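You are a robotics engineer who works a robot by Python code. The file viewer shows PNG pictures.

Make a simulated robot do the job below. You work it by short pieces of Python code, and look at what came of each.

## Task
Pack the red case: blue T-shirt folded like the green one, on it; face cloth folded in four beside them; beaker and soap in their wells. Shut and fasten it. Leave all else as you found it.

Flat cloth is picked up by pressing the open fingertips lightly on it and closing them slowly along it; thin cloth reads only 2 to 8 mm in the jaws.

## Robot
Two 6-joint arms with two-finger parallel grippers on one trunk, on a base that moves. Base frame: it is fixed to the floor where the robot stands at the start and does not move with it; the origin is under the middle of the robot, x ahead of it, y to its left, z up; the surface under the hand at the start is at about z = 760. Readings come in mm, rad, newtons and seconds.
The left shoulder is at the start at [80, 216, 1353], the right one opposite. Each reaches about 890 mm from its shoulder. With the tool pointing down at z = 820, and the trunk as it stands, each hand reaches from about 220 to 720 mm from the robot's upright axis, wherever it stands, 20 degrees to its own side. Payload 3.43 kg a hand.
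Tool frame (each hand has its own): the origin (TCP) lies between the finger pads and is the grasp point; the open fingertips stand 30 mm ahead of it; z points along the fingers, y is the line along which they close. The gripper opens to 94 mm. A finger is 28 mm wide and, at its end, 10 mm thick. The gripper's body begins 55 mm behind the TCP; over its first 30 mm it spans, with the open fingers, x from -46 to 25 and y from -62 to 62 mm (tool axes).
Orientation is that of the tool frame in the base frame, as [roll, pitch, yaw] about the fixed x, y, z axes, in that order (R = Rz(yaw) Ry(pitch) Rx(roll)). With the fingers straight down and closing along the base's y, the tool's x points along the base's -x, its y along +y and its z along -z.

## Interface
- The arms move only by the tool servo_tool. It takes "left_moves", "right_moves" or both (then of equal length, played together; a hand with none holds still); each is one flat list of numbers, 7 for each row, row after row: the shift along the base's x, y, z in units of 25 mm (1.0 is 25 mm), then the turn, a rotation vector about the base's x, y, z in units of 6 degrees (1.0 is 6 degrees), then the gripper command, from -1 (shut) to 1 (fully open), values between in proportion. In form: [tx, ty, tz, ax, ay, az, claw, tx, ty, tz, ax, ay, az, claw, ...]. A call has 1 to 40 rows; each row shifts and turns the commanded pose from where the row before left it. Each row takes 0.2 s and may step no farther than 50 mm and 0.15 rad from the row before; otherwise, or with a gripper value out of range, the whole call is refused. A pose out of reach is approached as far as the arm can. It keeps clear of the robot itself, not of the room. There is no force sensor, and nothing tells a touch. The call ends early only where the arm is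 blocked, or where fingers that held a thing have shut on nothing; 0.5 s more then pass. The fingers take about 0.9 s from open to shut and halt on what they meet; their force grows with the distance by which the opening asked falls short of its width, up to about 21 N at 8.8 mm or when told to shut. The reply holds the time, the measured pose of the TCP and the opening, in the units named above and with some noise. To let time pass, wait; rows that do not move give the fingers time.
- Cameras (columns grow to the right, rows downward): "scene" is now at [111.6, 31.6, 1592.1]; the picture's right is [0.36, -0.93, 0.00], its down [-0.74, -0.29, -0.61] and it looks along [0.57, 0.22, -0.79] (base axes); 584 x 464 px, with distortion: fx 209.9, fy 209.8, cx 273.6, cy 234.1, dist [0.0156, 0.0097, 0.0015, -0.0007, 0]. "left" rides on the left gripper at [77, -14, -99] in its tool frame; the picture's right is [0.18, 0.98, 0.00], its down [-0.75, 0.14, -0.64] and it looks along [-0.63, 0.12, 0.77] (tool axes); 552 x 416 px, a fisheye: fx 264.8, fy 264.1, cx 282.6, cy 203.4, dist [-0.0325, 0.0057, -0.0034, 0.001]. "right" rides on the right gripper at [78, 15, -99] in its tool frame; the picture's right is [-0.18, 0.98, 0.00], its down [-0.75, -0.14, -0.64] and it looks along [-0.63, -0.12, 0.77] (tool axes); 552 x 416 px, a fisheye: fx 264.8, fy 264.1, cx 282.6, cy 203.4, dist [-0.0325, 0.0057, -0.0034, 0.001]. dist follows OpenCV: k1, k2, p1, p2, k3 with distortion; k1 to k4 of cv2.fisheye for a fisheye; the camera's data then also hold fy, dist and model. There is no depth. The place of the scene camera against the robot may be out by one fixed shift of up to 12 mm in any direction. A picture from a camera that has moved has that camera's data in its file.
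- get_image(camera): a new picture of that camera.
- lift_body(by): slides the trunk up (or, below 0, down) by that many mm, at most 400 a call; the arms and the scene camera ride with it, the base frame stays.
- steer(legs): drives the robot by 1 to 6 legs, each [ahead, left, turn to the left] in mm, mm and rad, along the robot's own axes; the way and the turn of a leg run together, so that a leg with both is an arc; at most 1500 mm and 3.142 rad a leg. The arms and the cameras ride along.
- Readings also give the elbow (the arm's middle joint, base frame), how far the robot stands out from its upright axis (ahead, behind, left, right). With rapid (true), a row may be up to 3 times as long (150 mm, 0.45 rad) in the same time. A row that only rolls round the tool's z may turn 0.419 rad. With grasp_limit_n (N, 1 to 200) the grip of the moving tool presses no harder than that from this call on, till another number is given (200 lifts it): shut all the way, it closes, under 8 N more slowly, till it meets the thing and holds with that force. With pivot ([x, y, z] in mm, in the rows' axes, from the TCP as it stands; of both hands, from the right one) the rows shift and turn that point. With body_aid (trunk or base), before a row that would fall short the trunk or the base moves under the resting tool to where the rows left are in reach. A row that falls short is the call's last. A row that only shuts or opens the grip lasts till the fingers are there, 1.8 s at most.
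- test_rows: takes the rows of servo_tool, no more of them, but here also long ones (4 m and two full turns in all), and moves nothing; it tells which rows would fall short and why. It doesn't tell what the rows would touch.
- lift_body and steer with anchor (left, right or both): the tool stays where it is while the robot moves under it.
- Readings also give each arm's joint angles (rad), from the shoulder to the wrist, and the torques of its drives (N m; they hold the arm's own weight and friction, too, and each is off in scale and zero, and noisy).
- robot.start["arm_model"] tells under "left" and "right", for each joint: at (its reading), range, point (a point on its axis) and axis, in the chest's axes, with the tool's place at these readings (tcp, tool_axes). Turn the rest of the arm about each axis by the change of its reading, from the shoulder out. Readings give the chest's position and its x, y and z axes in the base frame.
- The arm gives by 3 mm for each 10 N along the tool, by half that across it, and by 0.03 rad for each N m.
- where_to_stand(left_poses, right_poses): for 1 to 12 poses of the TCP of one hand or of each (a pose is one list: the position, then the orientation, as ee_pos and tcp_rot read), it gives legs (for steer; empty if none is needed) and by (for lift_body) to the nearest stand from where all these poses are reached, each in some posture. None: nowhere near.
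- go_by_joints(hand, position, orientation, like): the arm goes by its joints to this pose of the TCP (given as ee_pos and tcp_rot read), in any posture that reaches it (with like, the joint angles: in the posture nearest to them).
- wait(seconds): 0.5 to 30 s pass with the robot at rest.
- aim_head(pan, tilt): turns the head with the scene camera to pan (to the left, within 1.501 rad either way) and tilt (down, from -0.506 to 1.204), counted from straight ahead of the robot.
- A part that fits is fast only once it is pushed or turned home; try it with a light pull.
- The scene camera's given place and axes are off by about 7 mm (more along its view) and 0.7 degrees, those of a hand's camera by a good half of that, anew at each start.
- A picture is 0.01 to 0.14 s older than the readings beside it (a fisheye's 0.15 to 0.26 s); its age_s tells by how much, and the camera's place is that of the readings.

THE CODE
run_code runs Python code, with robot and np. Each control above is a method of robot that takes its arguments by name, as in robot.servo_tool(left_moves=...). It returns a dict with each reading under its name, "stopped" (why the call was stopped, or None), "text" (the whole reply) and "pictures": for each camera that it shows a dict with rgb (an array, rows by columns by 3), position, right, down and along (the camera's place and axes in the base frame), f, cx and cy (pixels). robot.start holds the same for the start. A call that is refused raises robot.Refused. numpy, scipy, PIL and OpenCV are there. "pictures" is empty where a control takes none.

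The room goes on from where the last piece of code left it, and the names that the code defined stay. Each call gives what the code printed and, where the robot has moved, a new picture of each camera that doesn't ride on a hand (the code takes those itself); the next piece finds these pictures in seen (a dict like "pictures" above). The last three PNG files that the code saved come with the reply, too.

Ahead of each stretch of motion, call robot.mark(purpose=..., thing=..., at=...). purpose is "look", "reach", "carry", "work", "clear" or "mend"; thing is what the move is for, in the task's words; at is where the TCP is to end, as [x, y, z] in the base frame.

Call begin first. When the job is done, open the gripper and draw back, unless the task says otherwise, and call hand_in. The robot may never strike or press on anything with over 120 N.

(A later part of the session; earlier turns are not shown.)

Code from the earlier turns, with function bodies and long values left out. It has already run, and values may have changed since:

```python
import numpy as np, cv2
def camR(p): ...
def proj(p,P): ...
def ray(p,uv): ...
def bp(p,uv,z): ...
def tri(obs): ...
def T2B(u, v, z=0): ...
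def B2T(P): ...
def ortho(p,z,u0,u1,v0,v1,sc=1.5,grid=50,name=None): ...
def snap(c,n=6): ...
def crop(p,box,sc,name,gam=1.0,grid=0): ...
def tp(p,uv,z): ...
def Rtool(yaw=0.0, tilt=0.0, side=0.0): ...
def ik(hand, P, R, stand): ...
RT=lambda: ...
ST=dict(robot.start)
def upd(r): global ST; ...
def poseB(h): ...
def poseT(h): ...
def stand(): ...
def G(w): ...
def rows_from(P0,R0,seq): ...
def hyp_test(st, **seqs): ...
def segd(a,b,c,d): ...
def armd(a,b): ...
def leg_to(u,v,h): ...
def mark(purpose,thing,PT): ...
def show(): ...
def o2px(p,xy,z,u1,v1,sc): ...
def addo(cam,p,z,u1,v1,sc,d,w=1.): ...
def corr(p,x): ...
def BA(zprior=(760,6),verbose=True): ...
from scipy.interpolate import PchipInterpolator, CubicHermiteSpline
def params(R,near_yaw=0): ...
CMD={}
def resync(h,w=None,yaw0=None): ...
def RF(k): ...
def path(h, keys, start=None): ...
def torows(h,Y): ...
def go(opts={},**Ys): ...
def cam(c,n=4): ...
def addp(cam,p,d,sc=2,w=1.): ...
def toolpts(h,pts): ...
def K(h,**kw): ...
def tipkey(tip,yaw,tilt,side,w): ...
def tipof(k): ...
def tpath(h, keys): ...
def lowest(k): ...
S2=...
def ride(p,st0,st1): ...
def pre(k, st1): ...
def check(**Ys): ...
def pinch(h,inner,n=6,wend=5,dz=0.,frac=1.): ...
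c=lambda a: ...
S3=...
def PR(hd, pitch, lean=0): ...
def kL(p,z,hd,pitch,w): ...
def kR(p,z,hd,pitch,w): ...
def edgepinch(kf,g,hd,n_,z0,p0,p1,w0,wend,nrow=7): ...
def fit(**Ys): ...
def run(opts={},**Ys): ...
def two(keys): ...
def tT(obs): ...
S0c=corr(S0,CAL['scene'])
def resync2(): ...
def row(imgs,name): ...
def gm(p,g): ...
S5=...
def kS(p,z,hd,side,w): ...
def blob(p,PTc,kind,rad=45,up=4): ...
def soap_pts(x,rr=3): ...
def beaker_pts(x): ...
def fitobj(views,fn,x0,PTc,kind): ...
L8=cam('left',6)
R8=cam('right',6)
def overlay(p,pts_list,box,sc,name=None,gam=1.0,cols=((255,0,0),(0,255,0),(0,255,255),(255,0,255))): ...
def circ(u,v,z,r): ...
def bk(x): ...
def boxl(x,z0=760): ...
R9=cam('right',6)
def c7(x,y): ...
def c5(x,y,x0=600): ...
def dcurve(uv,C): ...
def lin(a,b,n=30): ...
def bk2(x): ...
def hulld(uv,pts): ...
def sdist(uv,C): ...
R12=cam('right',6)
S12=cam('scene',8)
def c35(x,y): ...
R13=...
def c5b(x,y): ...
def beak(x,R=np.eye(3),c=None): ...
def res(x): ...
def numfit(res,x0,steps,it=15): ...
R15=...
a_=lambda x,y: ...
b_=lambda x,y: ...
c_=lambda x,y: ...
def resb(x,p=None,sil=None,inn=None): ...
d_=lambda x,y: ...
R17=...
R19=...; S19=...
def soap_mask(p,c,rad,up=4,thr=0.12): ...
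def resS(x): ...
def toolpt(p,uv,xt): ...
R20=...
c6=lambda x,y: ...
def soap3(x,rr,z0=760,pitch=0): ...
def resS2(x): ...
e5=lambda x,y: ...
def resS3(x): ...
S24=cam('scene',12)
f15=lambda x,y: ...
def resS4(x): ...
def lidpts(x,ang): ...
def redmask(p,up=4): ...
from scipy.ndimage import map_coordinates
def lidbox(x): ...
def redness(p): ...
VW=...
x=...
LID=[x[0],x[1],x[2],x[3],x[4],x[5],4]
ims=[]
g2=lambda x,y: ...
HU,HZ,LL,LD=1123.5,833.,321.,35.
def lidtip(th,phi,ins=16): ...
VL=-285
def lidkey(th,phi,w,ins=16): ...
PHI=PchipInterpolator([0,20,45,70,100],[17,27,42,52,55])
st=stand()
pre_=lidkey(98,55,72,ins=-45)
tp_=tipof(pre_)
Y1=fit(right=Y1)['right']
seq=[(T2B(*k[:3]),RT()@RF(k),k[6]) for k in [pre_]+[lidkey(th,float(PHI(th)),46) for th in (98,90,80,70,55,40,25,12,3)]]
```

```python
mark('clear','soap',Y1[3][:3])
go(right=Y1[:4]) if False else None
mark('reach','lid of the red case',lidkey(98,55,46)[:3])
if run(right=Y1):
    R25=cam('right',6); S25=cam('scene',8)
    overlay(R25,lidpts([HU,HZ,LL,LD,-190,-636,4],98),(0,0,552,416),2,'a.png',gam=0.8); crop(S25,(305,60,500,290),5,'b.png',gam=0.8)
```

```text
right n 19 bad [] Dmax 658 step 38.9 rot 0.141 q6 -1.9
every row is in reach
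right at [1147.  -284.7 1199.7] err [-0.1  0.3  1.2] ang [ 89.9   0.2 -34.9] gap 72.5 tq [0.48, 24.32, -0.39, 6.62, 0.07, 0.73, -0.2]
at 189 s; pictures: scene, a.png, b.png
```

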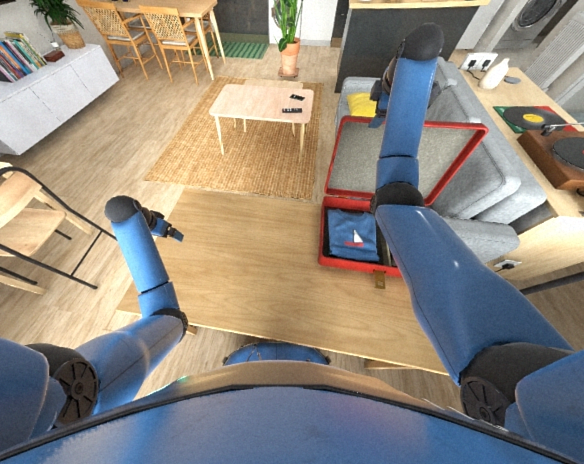

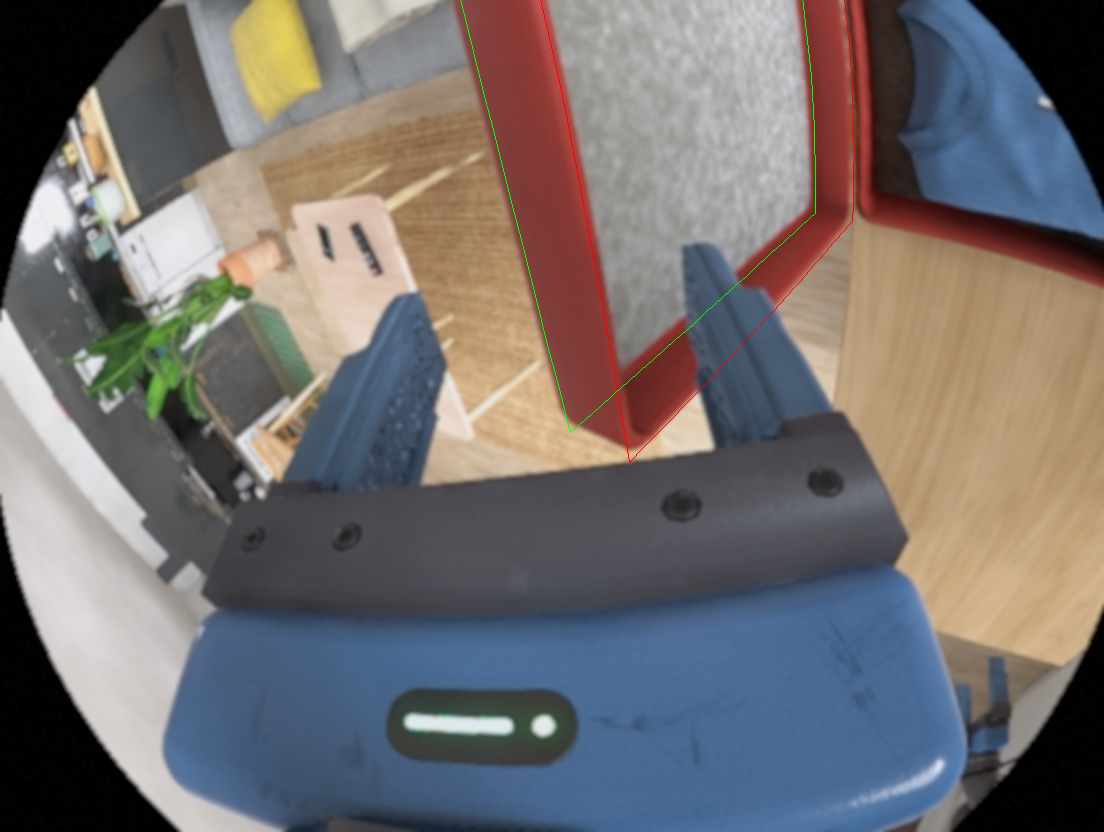

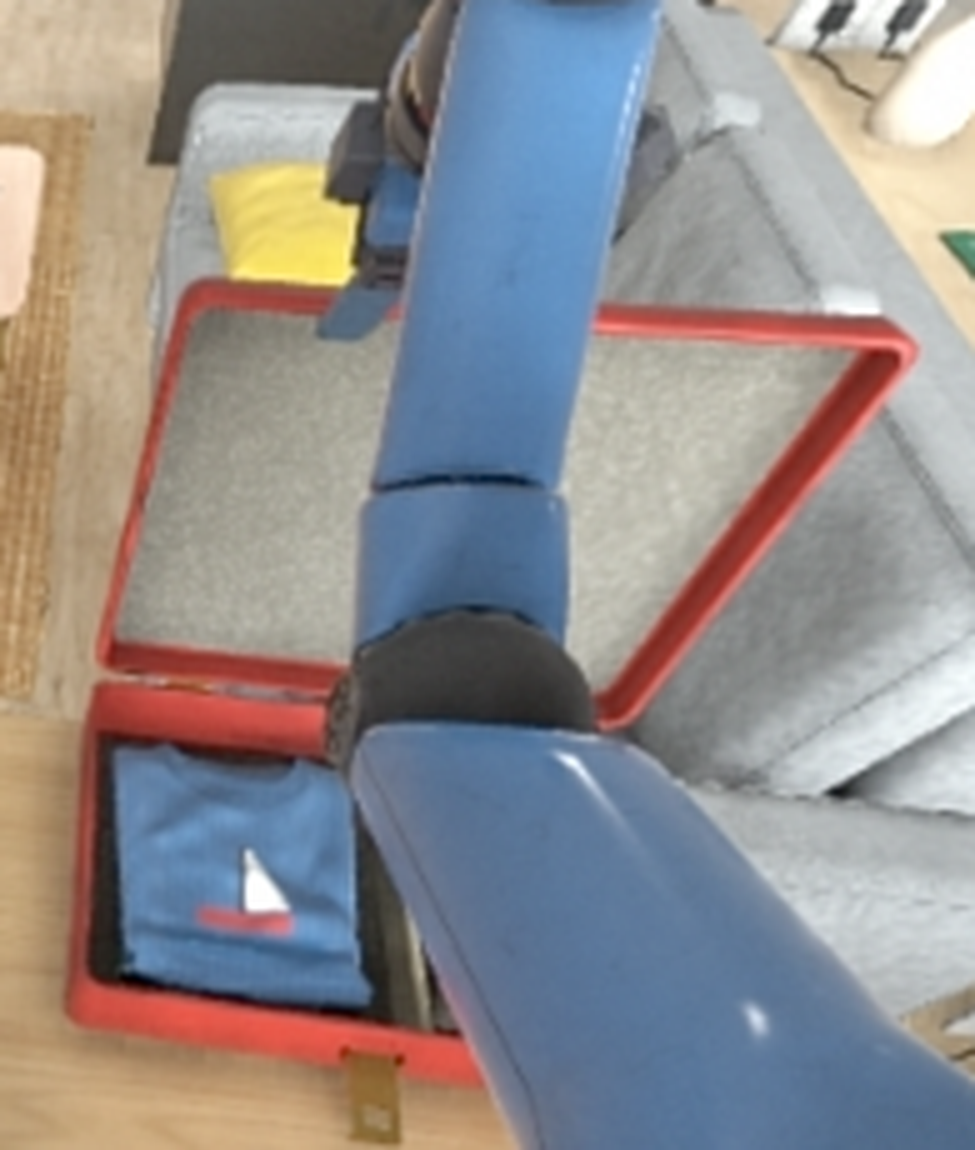

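```python
mark('work','lid of the red case',lidkey(3,18,46)[:3])
Y=path('right',[(2,lidkey(98,55,62,ins=-12)),(4,lidkey(98,55,50,ins=15)),(6,lidkey(95,55,46)),(8,lidkey(88,55,46)),(10,lidkey(79,54,46))])
print(np.round([tipof(y) for y in Y],0))
if run(right=Y):
    R26=cam('right',6); S26=cam('scene',8)
    overlay(R26,lidpts([HU,HZ,LL,LD,-190,-636,4],79),(0,0,552,416),2,'a.png',gam=0.8)
```

```text
[[1173. -285. 1162.]
 [1183. -285. 1147.]
 [1193. -285. 1133.]
 [1199. -285. 1125.]
 [1193. -285. 1126.]
 [1182. -285. 1127.]
 [1165. -285. 1130.]
 [1143. -285. 1132.]
 [1113. -285. 1132.]
 [1092. -285. 1132.]]
right n 10 bad [] Dmax 634 step 29.8 rot 0.009 q6 -1.82
every row is in reach
right at [1073.3 -285.3 1156.9] err [-0.9 -0.3  1.1] ang [ 90.   -0.1 -36. ] gap 46.5 tq [0.69, 21.41, -0.45, 5.04, 0.07, 0.61, -0.14]
at 191 s; pictures: scene, a.png
```

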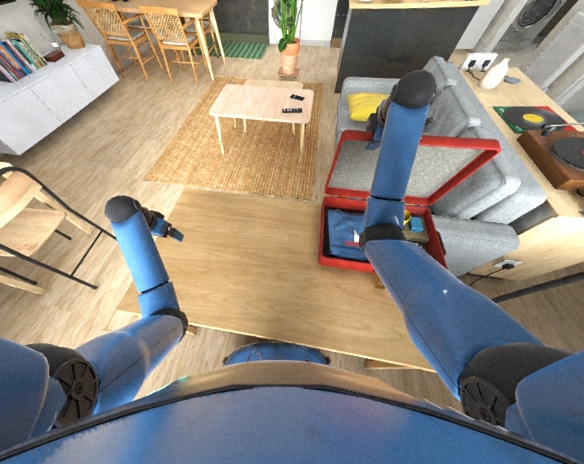

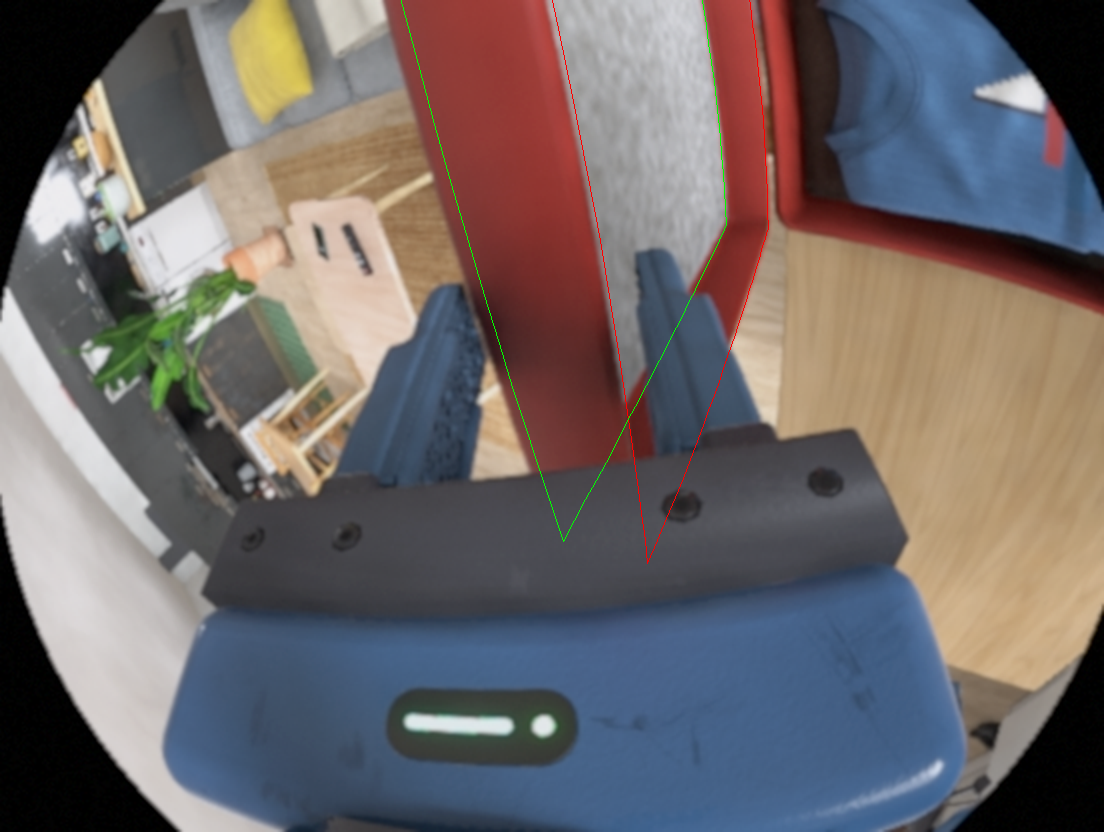

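```python
n=17; s=np.linspace(0,1,n+1)[1:]; e=PchipInterpolator([0,0.12,0.8,1],[0,0.085,0.88,1])(s)
ths=79+(6-79)*e
Y=np.array([lidkey(t,float(PHI(t)),46,ins=16+2*min(1,(79-t)/20)) for t in ths])
print(np.round([tipof(y) for y in Y],0))
if run(right=Y):
    R27=cam('right',6); S27=cam('scene',8)
    rimL=[lin((802,-191,831),(802,-637,831)),lin((802,-191,831),(1120,-191,831))]
    overlay(R27,lidpts([HU,HZ,LL,LD,-190,-636,4],6)+rimL,(0,0,552,416),2,'a.png',gam=0.8); crop(S27,(305,160,470,310),6,'b.png',gam=0.8)
```

```text
[[1076. -285. 1129.]
 [1059. -285. 1126.]
 [1038. -285. 1121.]
 [1014. -285. 1113.]
 [ 988. -285. 1101.]
 [ 962. -285. 1087.]
 [ 936. -285. 1070.]
 [ 911. -285. 1049.]
 [ 890. -285. 1027.]
 [ 873. -285. 1003.]
 [ 859. -285.  979.]
 [ 848. -285.  956.]
 [ 841. -285.  936.]
 [ 836. -285.  919.]
 [ 832. -285.  904.]
 [ 830. -285.  891.]
 [ 828. -285.  879.]]
right n 17 bad [] Dmax 506 step 33.1 rot 0.062 q6 -1.907
every row is in reach
right at [ 799.5 -285.3  890.2] err [-0.3 -0.3  0.5] ang [ 89.9  -0.2 -70.2] gap 46.7 tq [0.44, 3.07, 0.07, 8.23, -0.16, 1.28, -0.16]
at 195 s; pictures: scene, a.png, b.png
```

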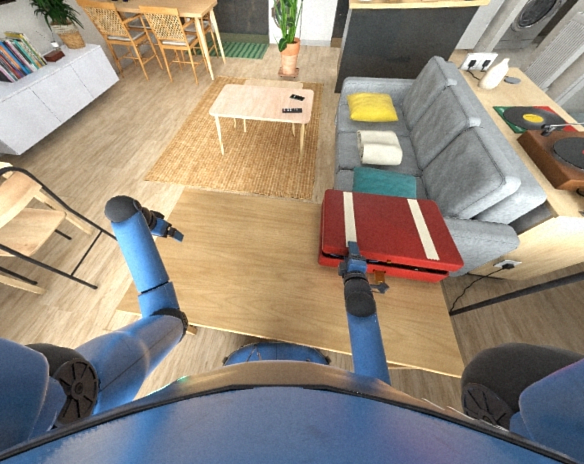

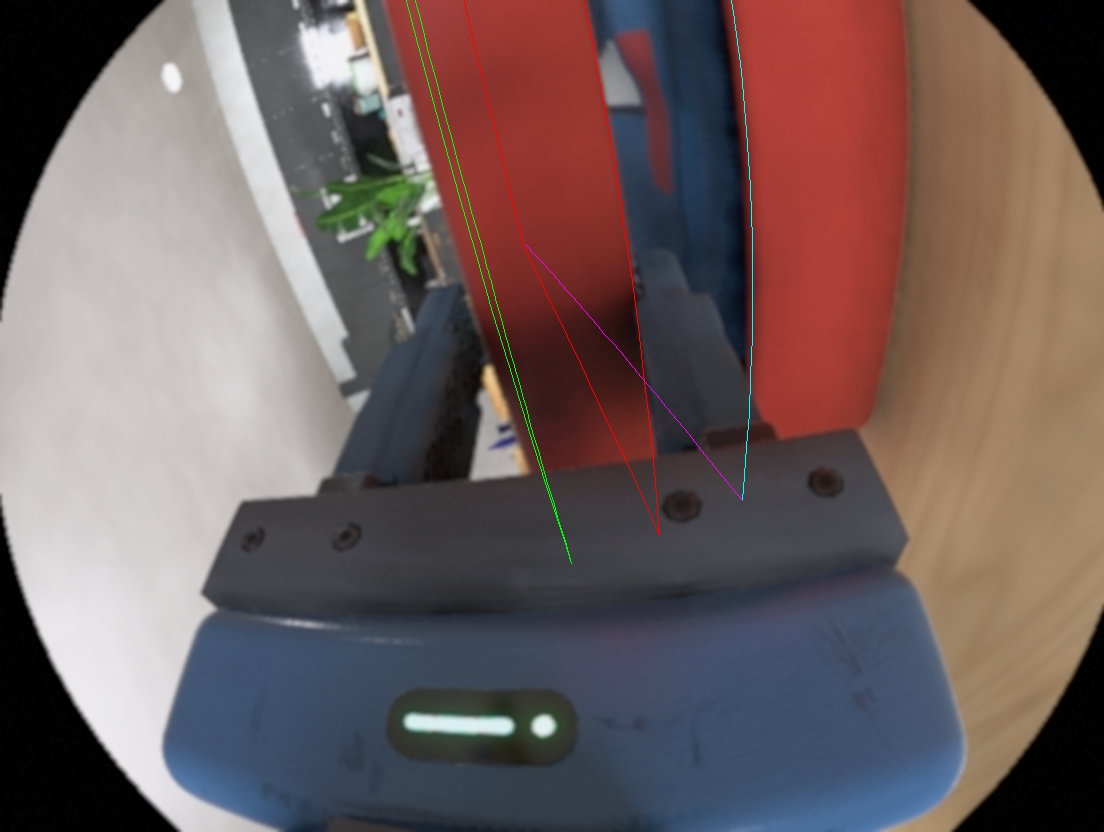

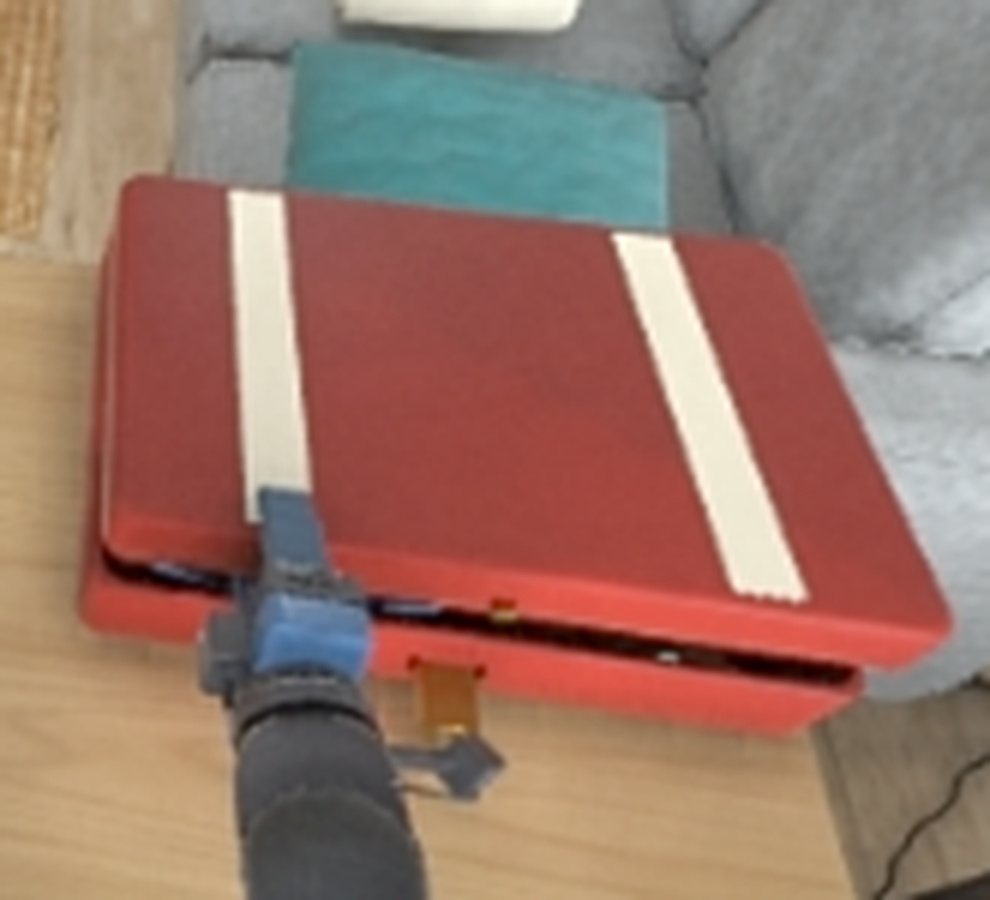

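```python
mark('work','lid of the red case',tipkey((805,VL,863),90,0,-64,48)[:3])
Y=tpath('right',[(3,[823,VL,864.5,90,0,-70,46]),(5,[815,VL,863,90,0,-68.5,46]),(8,[805,VL,862.5,90,0,-64,46])])
print(np.round([tipof(y) for y in Y],1))
if run(right=Y):
    R28=cam('right',6); S28=cam('scene',8)
    overlay(R28,lidpts([HU,HZ,LL,38,-190,-636,4],0)+rimL,(0,0,552,416),2,'a.png',gam=0.8); crop(S28,(305,160,470,310),6,'b.png',gam=0.8)
```

```text
[[ 827.2 -285.   874.7]
 [ 825.4 -285.   868.4]
 [ 823.  -285.   864.5]
 [ 819.3 -285.   863.5]
 [ 815.  -285.   863. ]
 [ 810.9 -285.   862.7]
 [ 807.  -285.   862.6]
 [ 805.  -285.   862.5]]
right n 8 bad [] Dmax 412 step 6.6 rot 0.033 q6 -0.517
every row is in reach
right at [ 777.4 -284.9  877. ] err [-0.7  0.1  1.3] ang [ 89.8   0.1 -63.8] gap 46.5 tq [0.71, 1.22, 0.12, 7.87, -0.12, 1.07, -0.2]
at 197 s; pictures: scene, a.png, b.png
```

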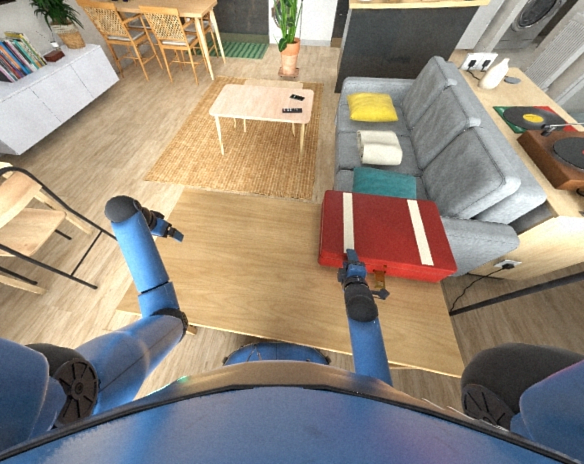

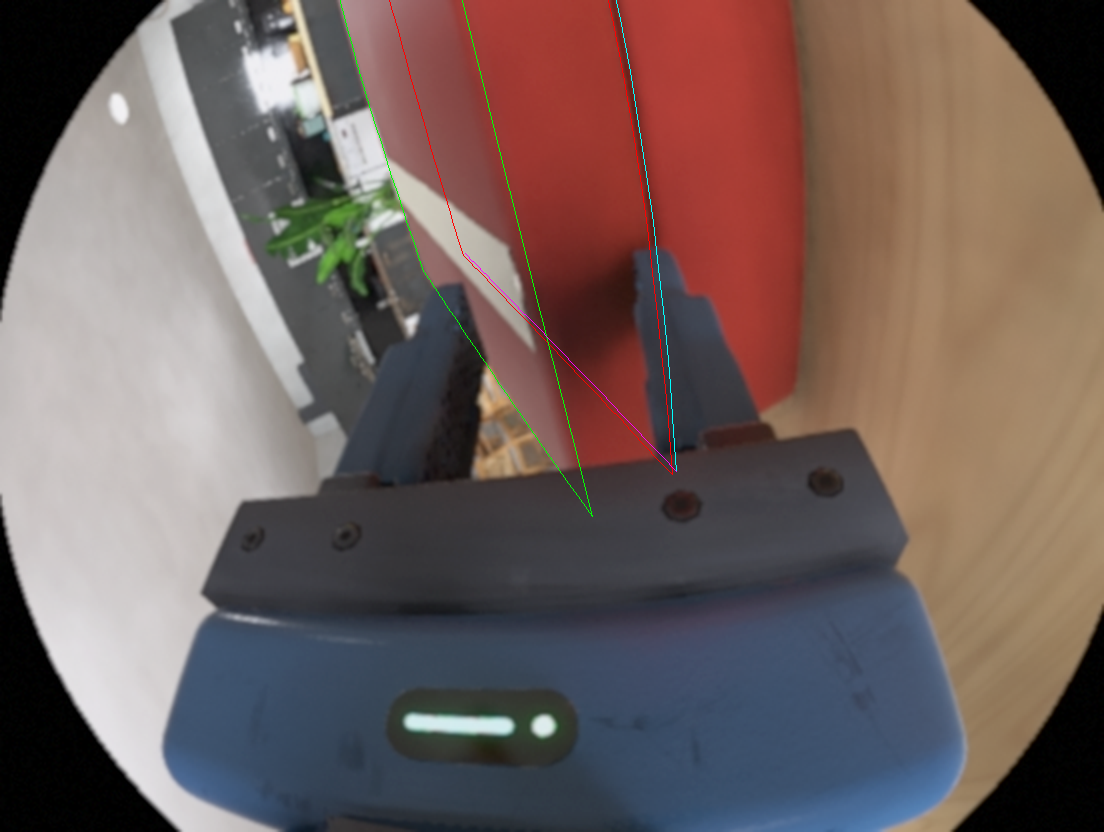

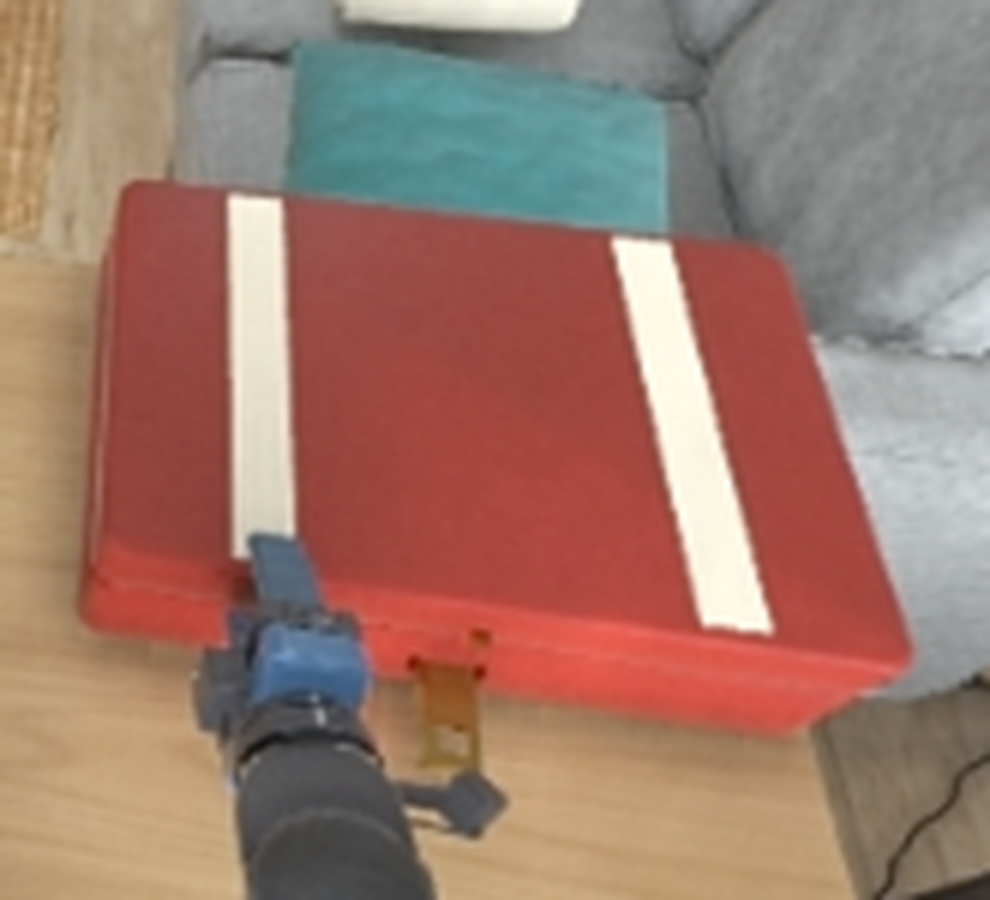

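```python
mark('reach','hasp of the red case',[705,-414,815])
r=robot.steer(legs=[leg_to(232,-180,0)]); upd(r); resync2(); show()
R29=cam('right',8); S29=cam('scene',10)
crop(R29,(0,0,552,416),2,'a.png',gam=0.8); crop(S29,(290,170,440,300),7,'b.png',gam=0.8,grid=10)
```

```text
t 198.9 stop None stand [ 229.974 -181.655    0.    1318.   ]
left [751.7 211.6 919.9] z [ 0.282 -0.001 -0.959] y [0.242 0.968 0.071] gap 90.2 q [0.433, 0.274, 0.0, 1.855, 0.126, -1.866, -0.635] tq [-0.67, 12.84, -0.08, 7.79, 0.14, 0.19, -0.04]
right [ 656.  -435.4  876.7] z [ 0.885 -0.158 -0.439] y [-0.432  0.075 -0.899] gap 46.5 q [0.037, -0.541, 0.0, 2.159, -0.257, -0.522, -1.288] tq [0.32, 0.7, -0.34, 8.21, -0.15, 1.13, -0.18]
at 199 s; pictures: scene, a.png, b.png
```

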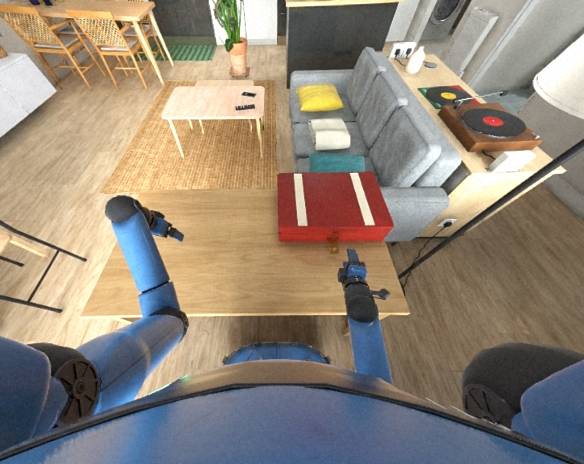

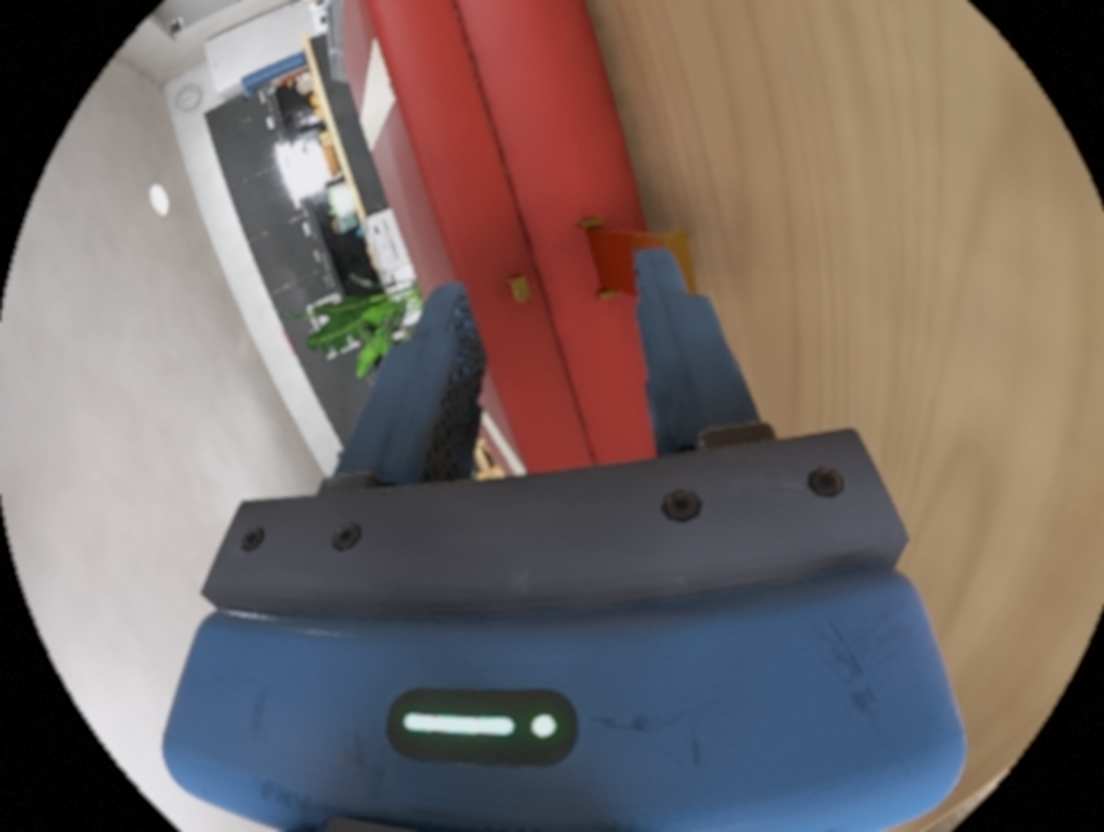

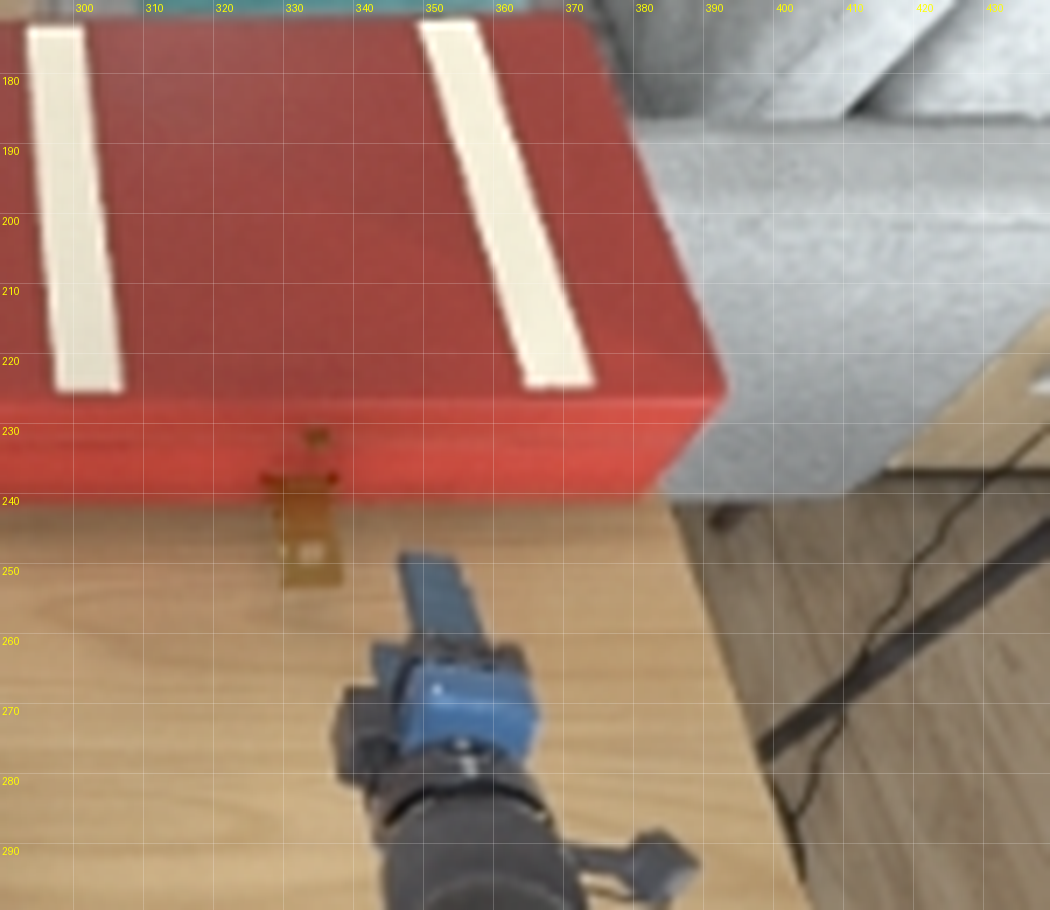

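```python
crop(R29,(245,100,360,165),12,'a.png',gam=0.7,grid=5)
row([crop(S29,(320,226,346,258),22,None,gam=0.8,grid=2),crop(S24,(368,264,394,296),22,None,gam=0.8,grid=2)],'b.png')
ims=[]
for p in (S0c,S2,S3,S5):
    uv=proj(p,T2B(770,-414,800)); x,y=int(uv[0]),int(uv[1]); print(x-14,y-16); ims.append(crop(p,(x-14,y-16,x+14,y+16),14,None,gam=0.8,grid=5))
row(ims,'c.png')
```

```text
344 209
406 193
411 246
284 248
at 199 s; pictures: a.png, b.png, c.png
```

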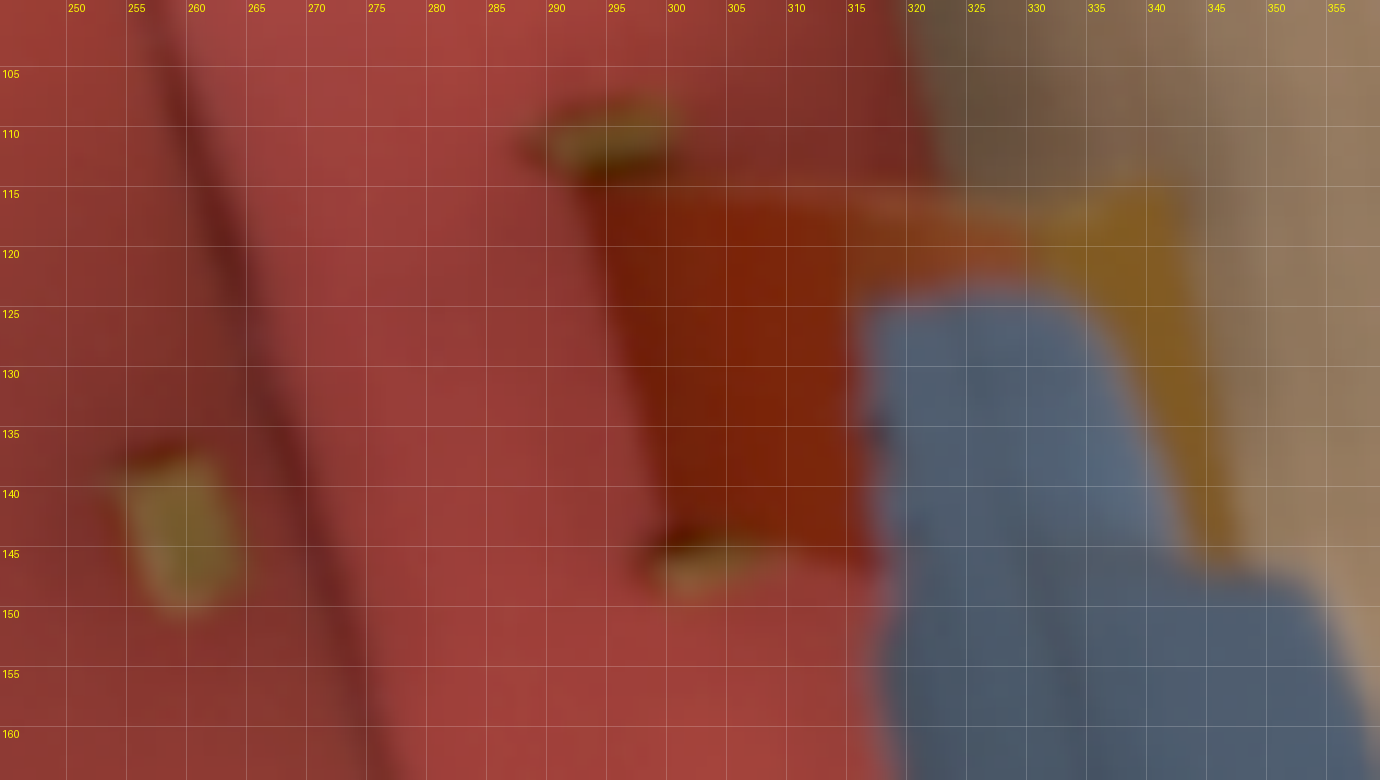

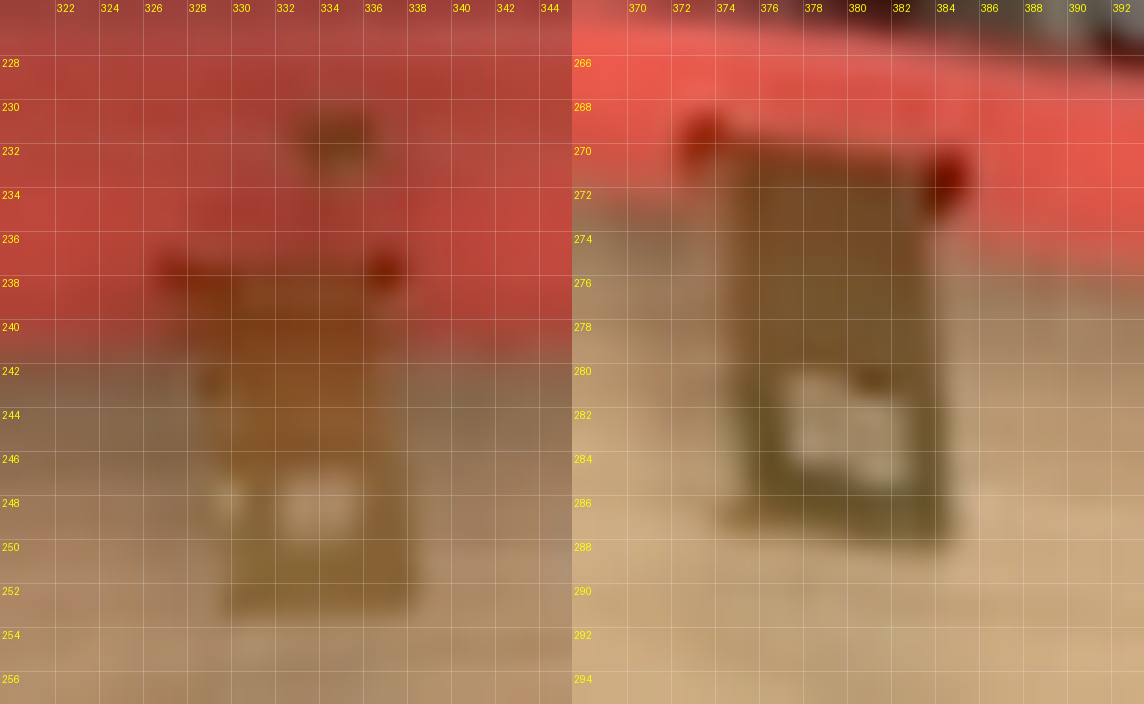

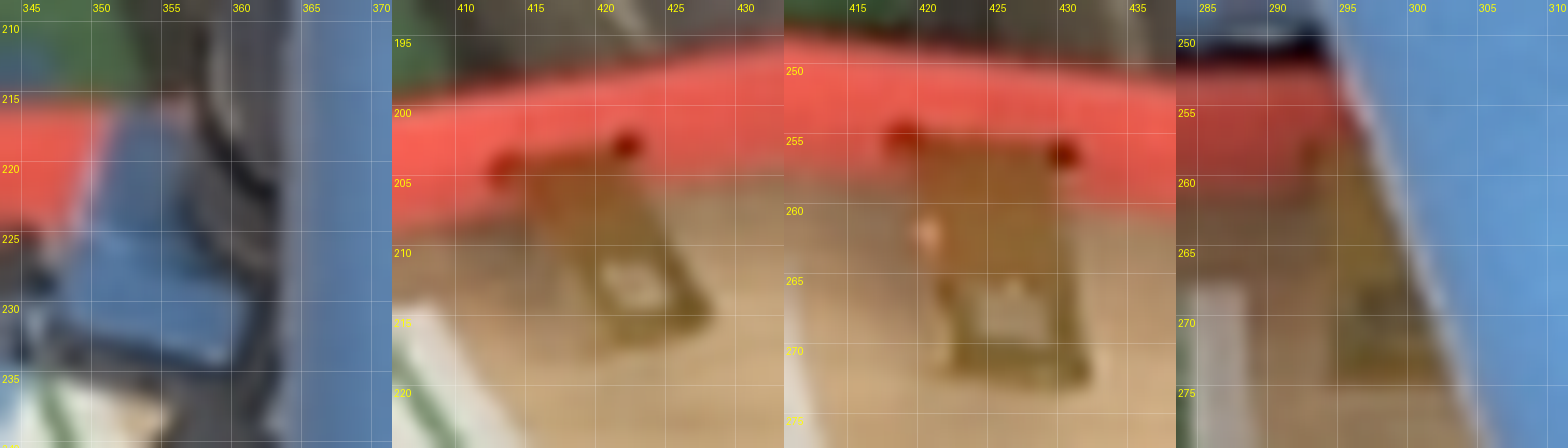

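```python
h_=lambda x,y:(R29,np.array([245+x/12-.5,100+y/12-.5])); s9=lambda x,y:(S29,np.array([320+x/22-.5,226+y/22-.5])); s4=lambda x,y:(S24,np.array([368+(x-572)/22-.5,264+y/22-.5]))
print('lug R',tT([h_(610,140),s9(385,272)]),tT([h_(610,140),s4(943,182)]))
print('lug L',tT([h_(700,560),s9(180,272)]),tT([h_(700,560),s4(703,140)]))
print('stud',tT([h_(180,530),s9(337,143)]))
print('tip R top',tT([h_(1055,210),s9(422,575)]),tT([h_(1055,210),s4(955,545)]))
print('lip R bottom',tT([h_(1170,178),s9(420,612)]))
def onv(o,v):
    p,uv=o; d=RT().T@ray(p,uv); c=B2T(p['position']); return np.round(c+d*(v-c[1])/d[1],1)
def onu(o,u):
    p,uv=o; d=RT().T@ray(p,uv); c=B2T(p['position']); return np.round(c+d*(u-c[0])/d[0],1)
for v in (-429,-431,-433): print(v,[onv(h_(*q),v).tolist() for q in [(575,185),(800,195),(1055,210),(1170,178)]])
print('case bottom',[tp(R29,g2(*q),760).tolist() for q in [(587,5),(612,95),(640,195)]],[tp(R28,g2(*q),760).tolist() for q in [(792,20),(803,200),(798,380)]])
print('seam',[onu((R29,g2(*q)),802).tolist() for q in [(456,5),(500,160),(540,280),(593,460)]])
print('window',tp(*s9(280,470),800),tp(*s9(360,545),800),tp(*s4(785,372),800),tp(*s4(905,487),800))
```

```text
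lug R (array([ 799.1, -434.7,  798.7]), [1.7, 1.7]) (array([ 796.5, -434.9,  799.6]), [1.3, 1.3])
lug L (array([ 797.2, -395.4,  801.4]), [2.0, 2.0]) (array([ 796.2, -395.2,  801.5]), [1.4, 1.4])
stud (array([ 797.4, -414.7,  846.3]), [1.2, 1.2])
tip R top (array([ 737.5, -432.9,  793. ]), [1.8, 1.8]) (array([ 734.6, -433. ,  794.1]), [0.9, 0.9])
lip R bottom (array([ 733.8, -433.7,  785.2]), [2.0, 2.0])
-429 [[805.4, -429.0, 799.2], [774.7, -429.0, 792.8], [745.7, -429.0, 786.5], [744.3, -429.0, 776.6]]
-431 [[796.4, -431.0, 803.0], [766.7, -431.0, 796.8], [738.8, -431.0, 790.7], [737.4, -431.0, 781.2]]
-433 [[787.3, -433.0, 806.8], [758.7, -433.0, 800.8], [731.8, -433.0, 794.9], [730.5, -433.0, 785.7]]
case bottom [[809.5, -556.4, 760.0], [811.0, -499.8, 760.0], [808.2, -438.9, 760.0]] [[805.4, -358.4, 760.0], [805.7, -288.7, 760.0], [803.4, -203.6, 760.0]]
seam [[802.0, -567.4, 833.1], [802.0, -479.7, 834.7], [802.0, -412.6, 832.8], [802.0, -292.7, 832.9]]
window [ 757.  -409.8  800. ] [ 741.4 -421.9  800. ] [ 758.1 -406.9  800. ] [ 741.4 -424.2  800. ]
at 199 s; pictures: none, as the robot has not moved
```

```python
PH=28.; VH=-414.5
def Ekey(u,z,w=46,phi=PH,v=VH):
    return tipkey((u+w/2*np.sin(np.radians(phi)),v,z+w/2*np.cos(np.radians(phi))),90,0,-(90-phi),w)
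def Eof():
    P,R=poseT('right'); return P+30*R[:,2]+ST['right_finger_gap']/2*R[:,1]
print(CMD['right'],Eof())
mark('reach','hasp of the red case',Ekey(742,777)[:3])
Y=path('right',[(4,Ekey(702,792,v=-420)),(7,Ekey(726,777))])
if run(right=Y):
    R30=cam('right',8); print(Eof())
    def hasp(al,H=(797,800),Lh=61,lip=10):
        a=np.radians(al); e=np.array([-np.cos(a),np.sin(a)]); n=np.array([-np.sin(a),-np.cos(a)]); H=np.array(H,float)
        pr=[H,H+Lh*e,H+Lh*e+lip*n]
        return [np.array([T2B(p[0],v,p[1]) for p in pr]) for v in (-432,-397)]
    overlay(R30,hasp(-7),(170,60,400,250),5,'a.png',gam=0.7); crop(R30,(0,0,552,416),2,'b.png',gam=0.8)
```

```text
[ 6.55955205e+02 -4.35365890e+02  8.76700000e+02  7.99042732e+01
 -1.14591559e-01 -6.39760465e+01  4.60000000e+01] [ 672.44125434 -438.37041577  842.6449634 ]
right n 7 bad [] Dmax 466 step 18.2 rot 0.06 q6 -0.498
every row is in reach
right at [ 711.1 -414.5  811.2] err [ 0.8 -0.  -0.2] ang [ 90.   -0.  -62.1] gap 46.5 tq [0.58, 4.04, -0.29, 7.68, 0.1, 0.91, -0.1]
[ 726.75674182 -414.51029277  776.61054092]
at 201 s; pictures: scene, a.png, b.png
```

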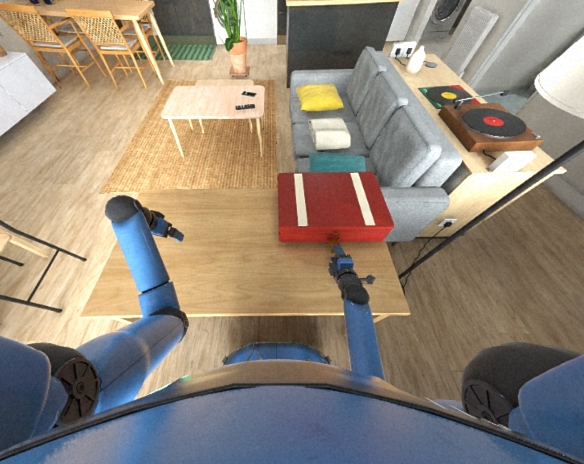

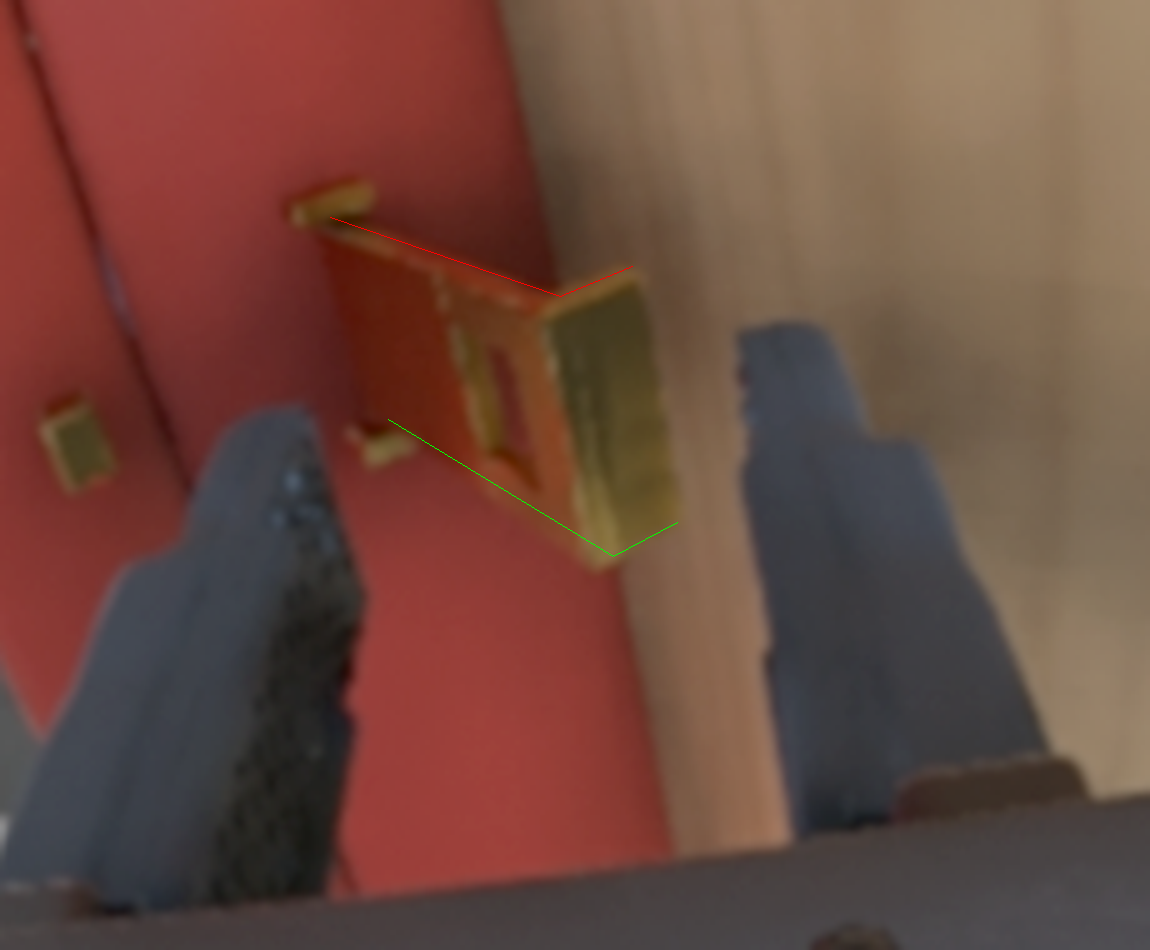

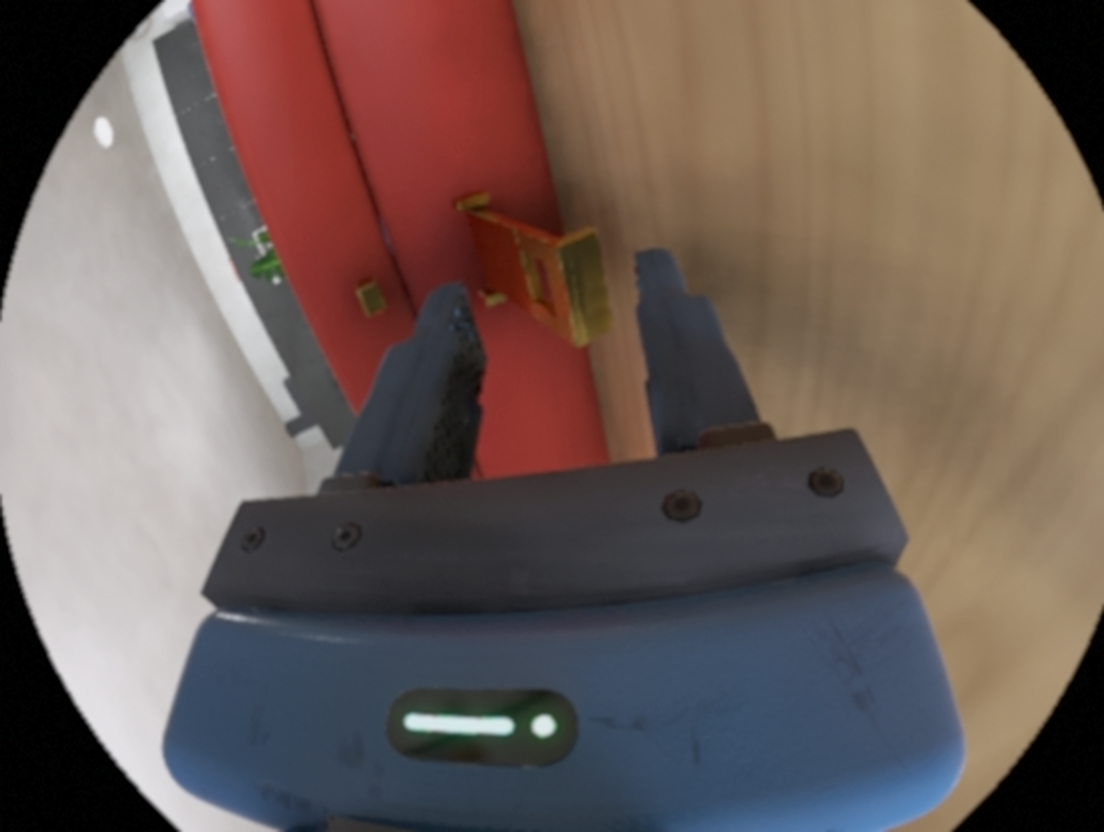

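```python
i_=lambda x,y:(R30,np.array([170+x/5-.5,60+y/5-.5]))
print('lug R',tT([h_(610,140),i_(333,203)]),'lug L',tT([h_(700,565),i_(388,448)]))
print('stud face',tT([h_(180,535),i_(80,450)]),'stud corner',tT([h_(120,485),i_(48,425)]),tT([h_(215,455),i_(88,405)]))
print('tip R top',tT([h_(1055,215),i_(541,312)]),'lip R bottom',tT([h_(1170,178),i_(642,268)]))
print('plate root R',tT([h_(573,190),i_(320,232)]))
print('seam',[onu((R30,g2(*q)),803).tolist() for q in [(316,5),(352,135),(385,235),(412,305)]],[onu((R29,g2(*q)),803).tolist() for q in [(456,5),(500,160),(540,280)]])
print('bottom',[tp(R30,g2(*q),760).tolist() for q in [(513,5),(545,150),(605,440)]])
```

```text
lug R (array([ 793.3, -434.8,  800. ]), [0.3, 0.3]) lug L (array([ 789.8, -395.9,  803.2]), [0.1, 0.1])
stud face (array([ 793.4, -414.3,  846.6]), [0.1, 0.1]) stud corner (array([ 795.3, -419.5,  849.7]), [0.3, 0.3]) (array([ 789.1, -421.4,  843. ]), [0.4, 0.4])
tip R top (array([ 725.8, -435. ,  799.1]), [0.7, 0.7]) lip R bottom (array([ 736.7, -431.5,  781.8]), [0.4, 0.4])
plate root R (array([ 799.8, -429.7,  801.7]), [0.2, 0.2])
seam [[803.0, -524.9, 832.3], [803.0, -473.0, 833.0], [803.0, -432.6, 833.2], [803.0, -401.6, 832.8]] [[803.0, -567.7, 832.8], [803.0, -479.7, 834.5], [803.0, -412.3, 832.5]]
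bottom [[813.0, -506.0, 760.0], [813.6, -441.2, 760.0], [812.4, -276.4, 760.0]]
at 201 s; pictures: none, as the robot has not moved
```

```python
HH=np.array([796.,800.3])
def Eal(al,c=9.0,r=60.5):
    a=np.radians(al); e=np.array([-np.cos(a),np.sin(a)]); n=np.array([-np.sin(a),-np.cos(a)])
    return HH+r*e+10*n+c*np.array([np.cos(np.radians(PH)),-np.sin(np.radians(PH))])
mark('work','hasp of the red case',Ekey(794,855)[:3])
keys=[(2,Ekey(741,778))]+[(r_,Ekey(*Eal(al))) for r_,al in ((4,8),(6,30),(8,52),(11,72))]
Y=path('right',keys); print([np.round(Eal(a),1).tolist() for a in (-7,8,30,52,72,90)])
if run(right=Y):
    R31=cam('right',8); print(Eof())
    overlay(R31,hasp(72,HH),(220,70,420,250),6,'a.png',gam=0.7); crop(R31,(0,0,552,416),2,'b.png',gam=0.8)
```

```text
[[745.1, 778.8], [742.6, 794.6], [746.6, 817.7], [758.8, 837.6], [775.7, 850.5], [793.9, 856.6]]
right n 11 bad [] Dmax 471 step 12.3 rot 0.0 q6 -0.683
every row is in reach
right at [ 760.6 -415.2  884.6] err [ 0.6 -0.7 -0.3] ang [ 90.1  -0.  -61.9] gap 46.5 tq [0.47, 6.52, 0.07, 8.03, 0.08, 1.08, -0.1]
[ 776.16881438 -415.12892284  849.96382249]
at 204 s; pictures: scene, a.png, b.png
```

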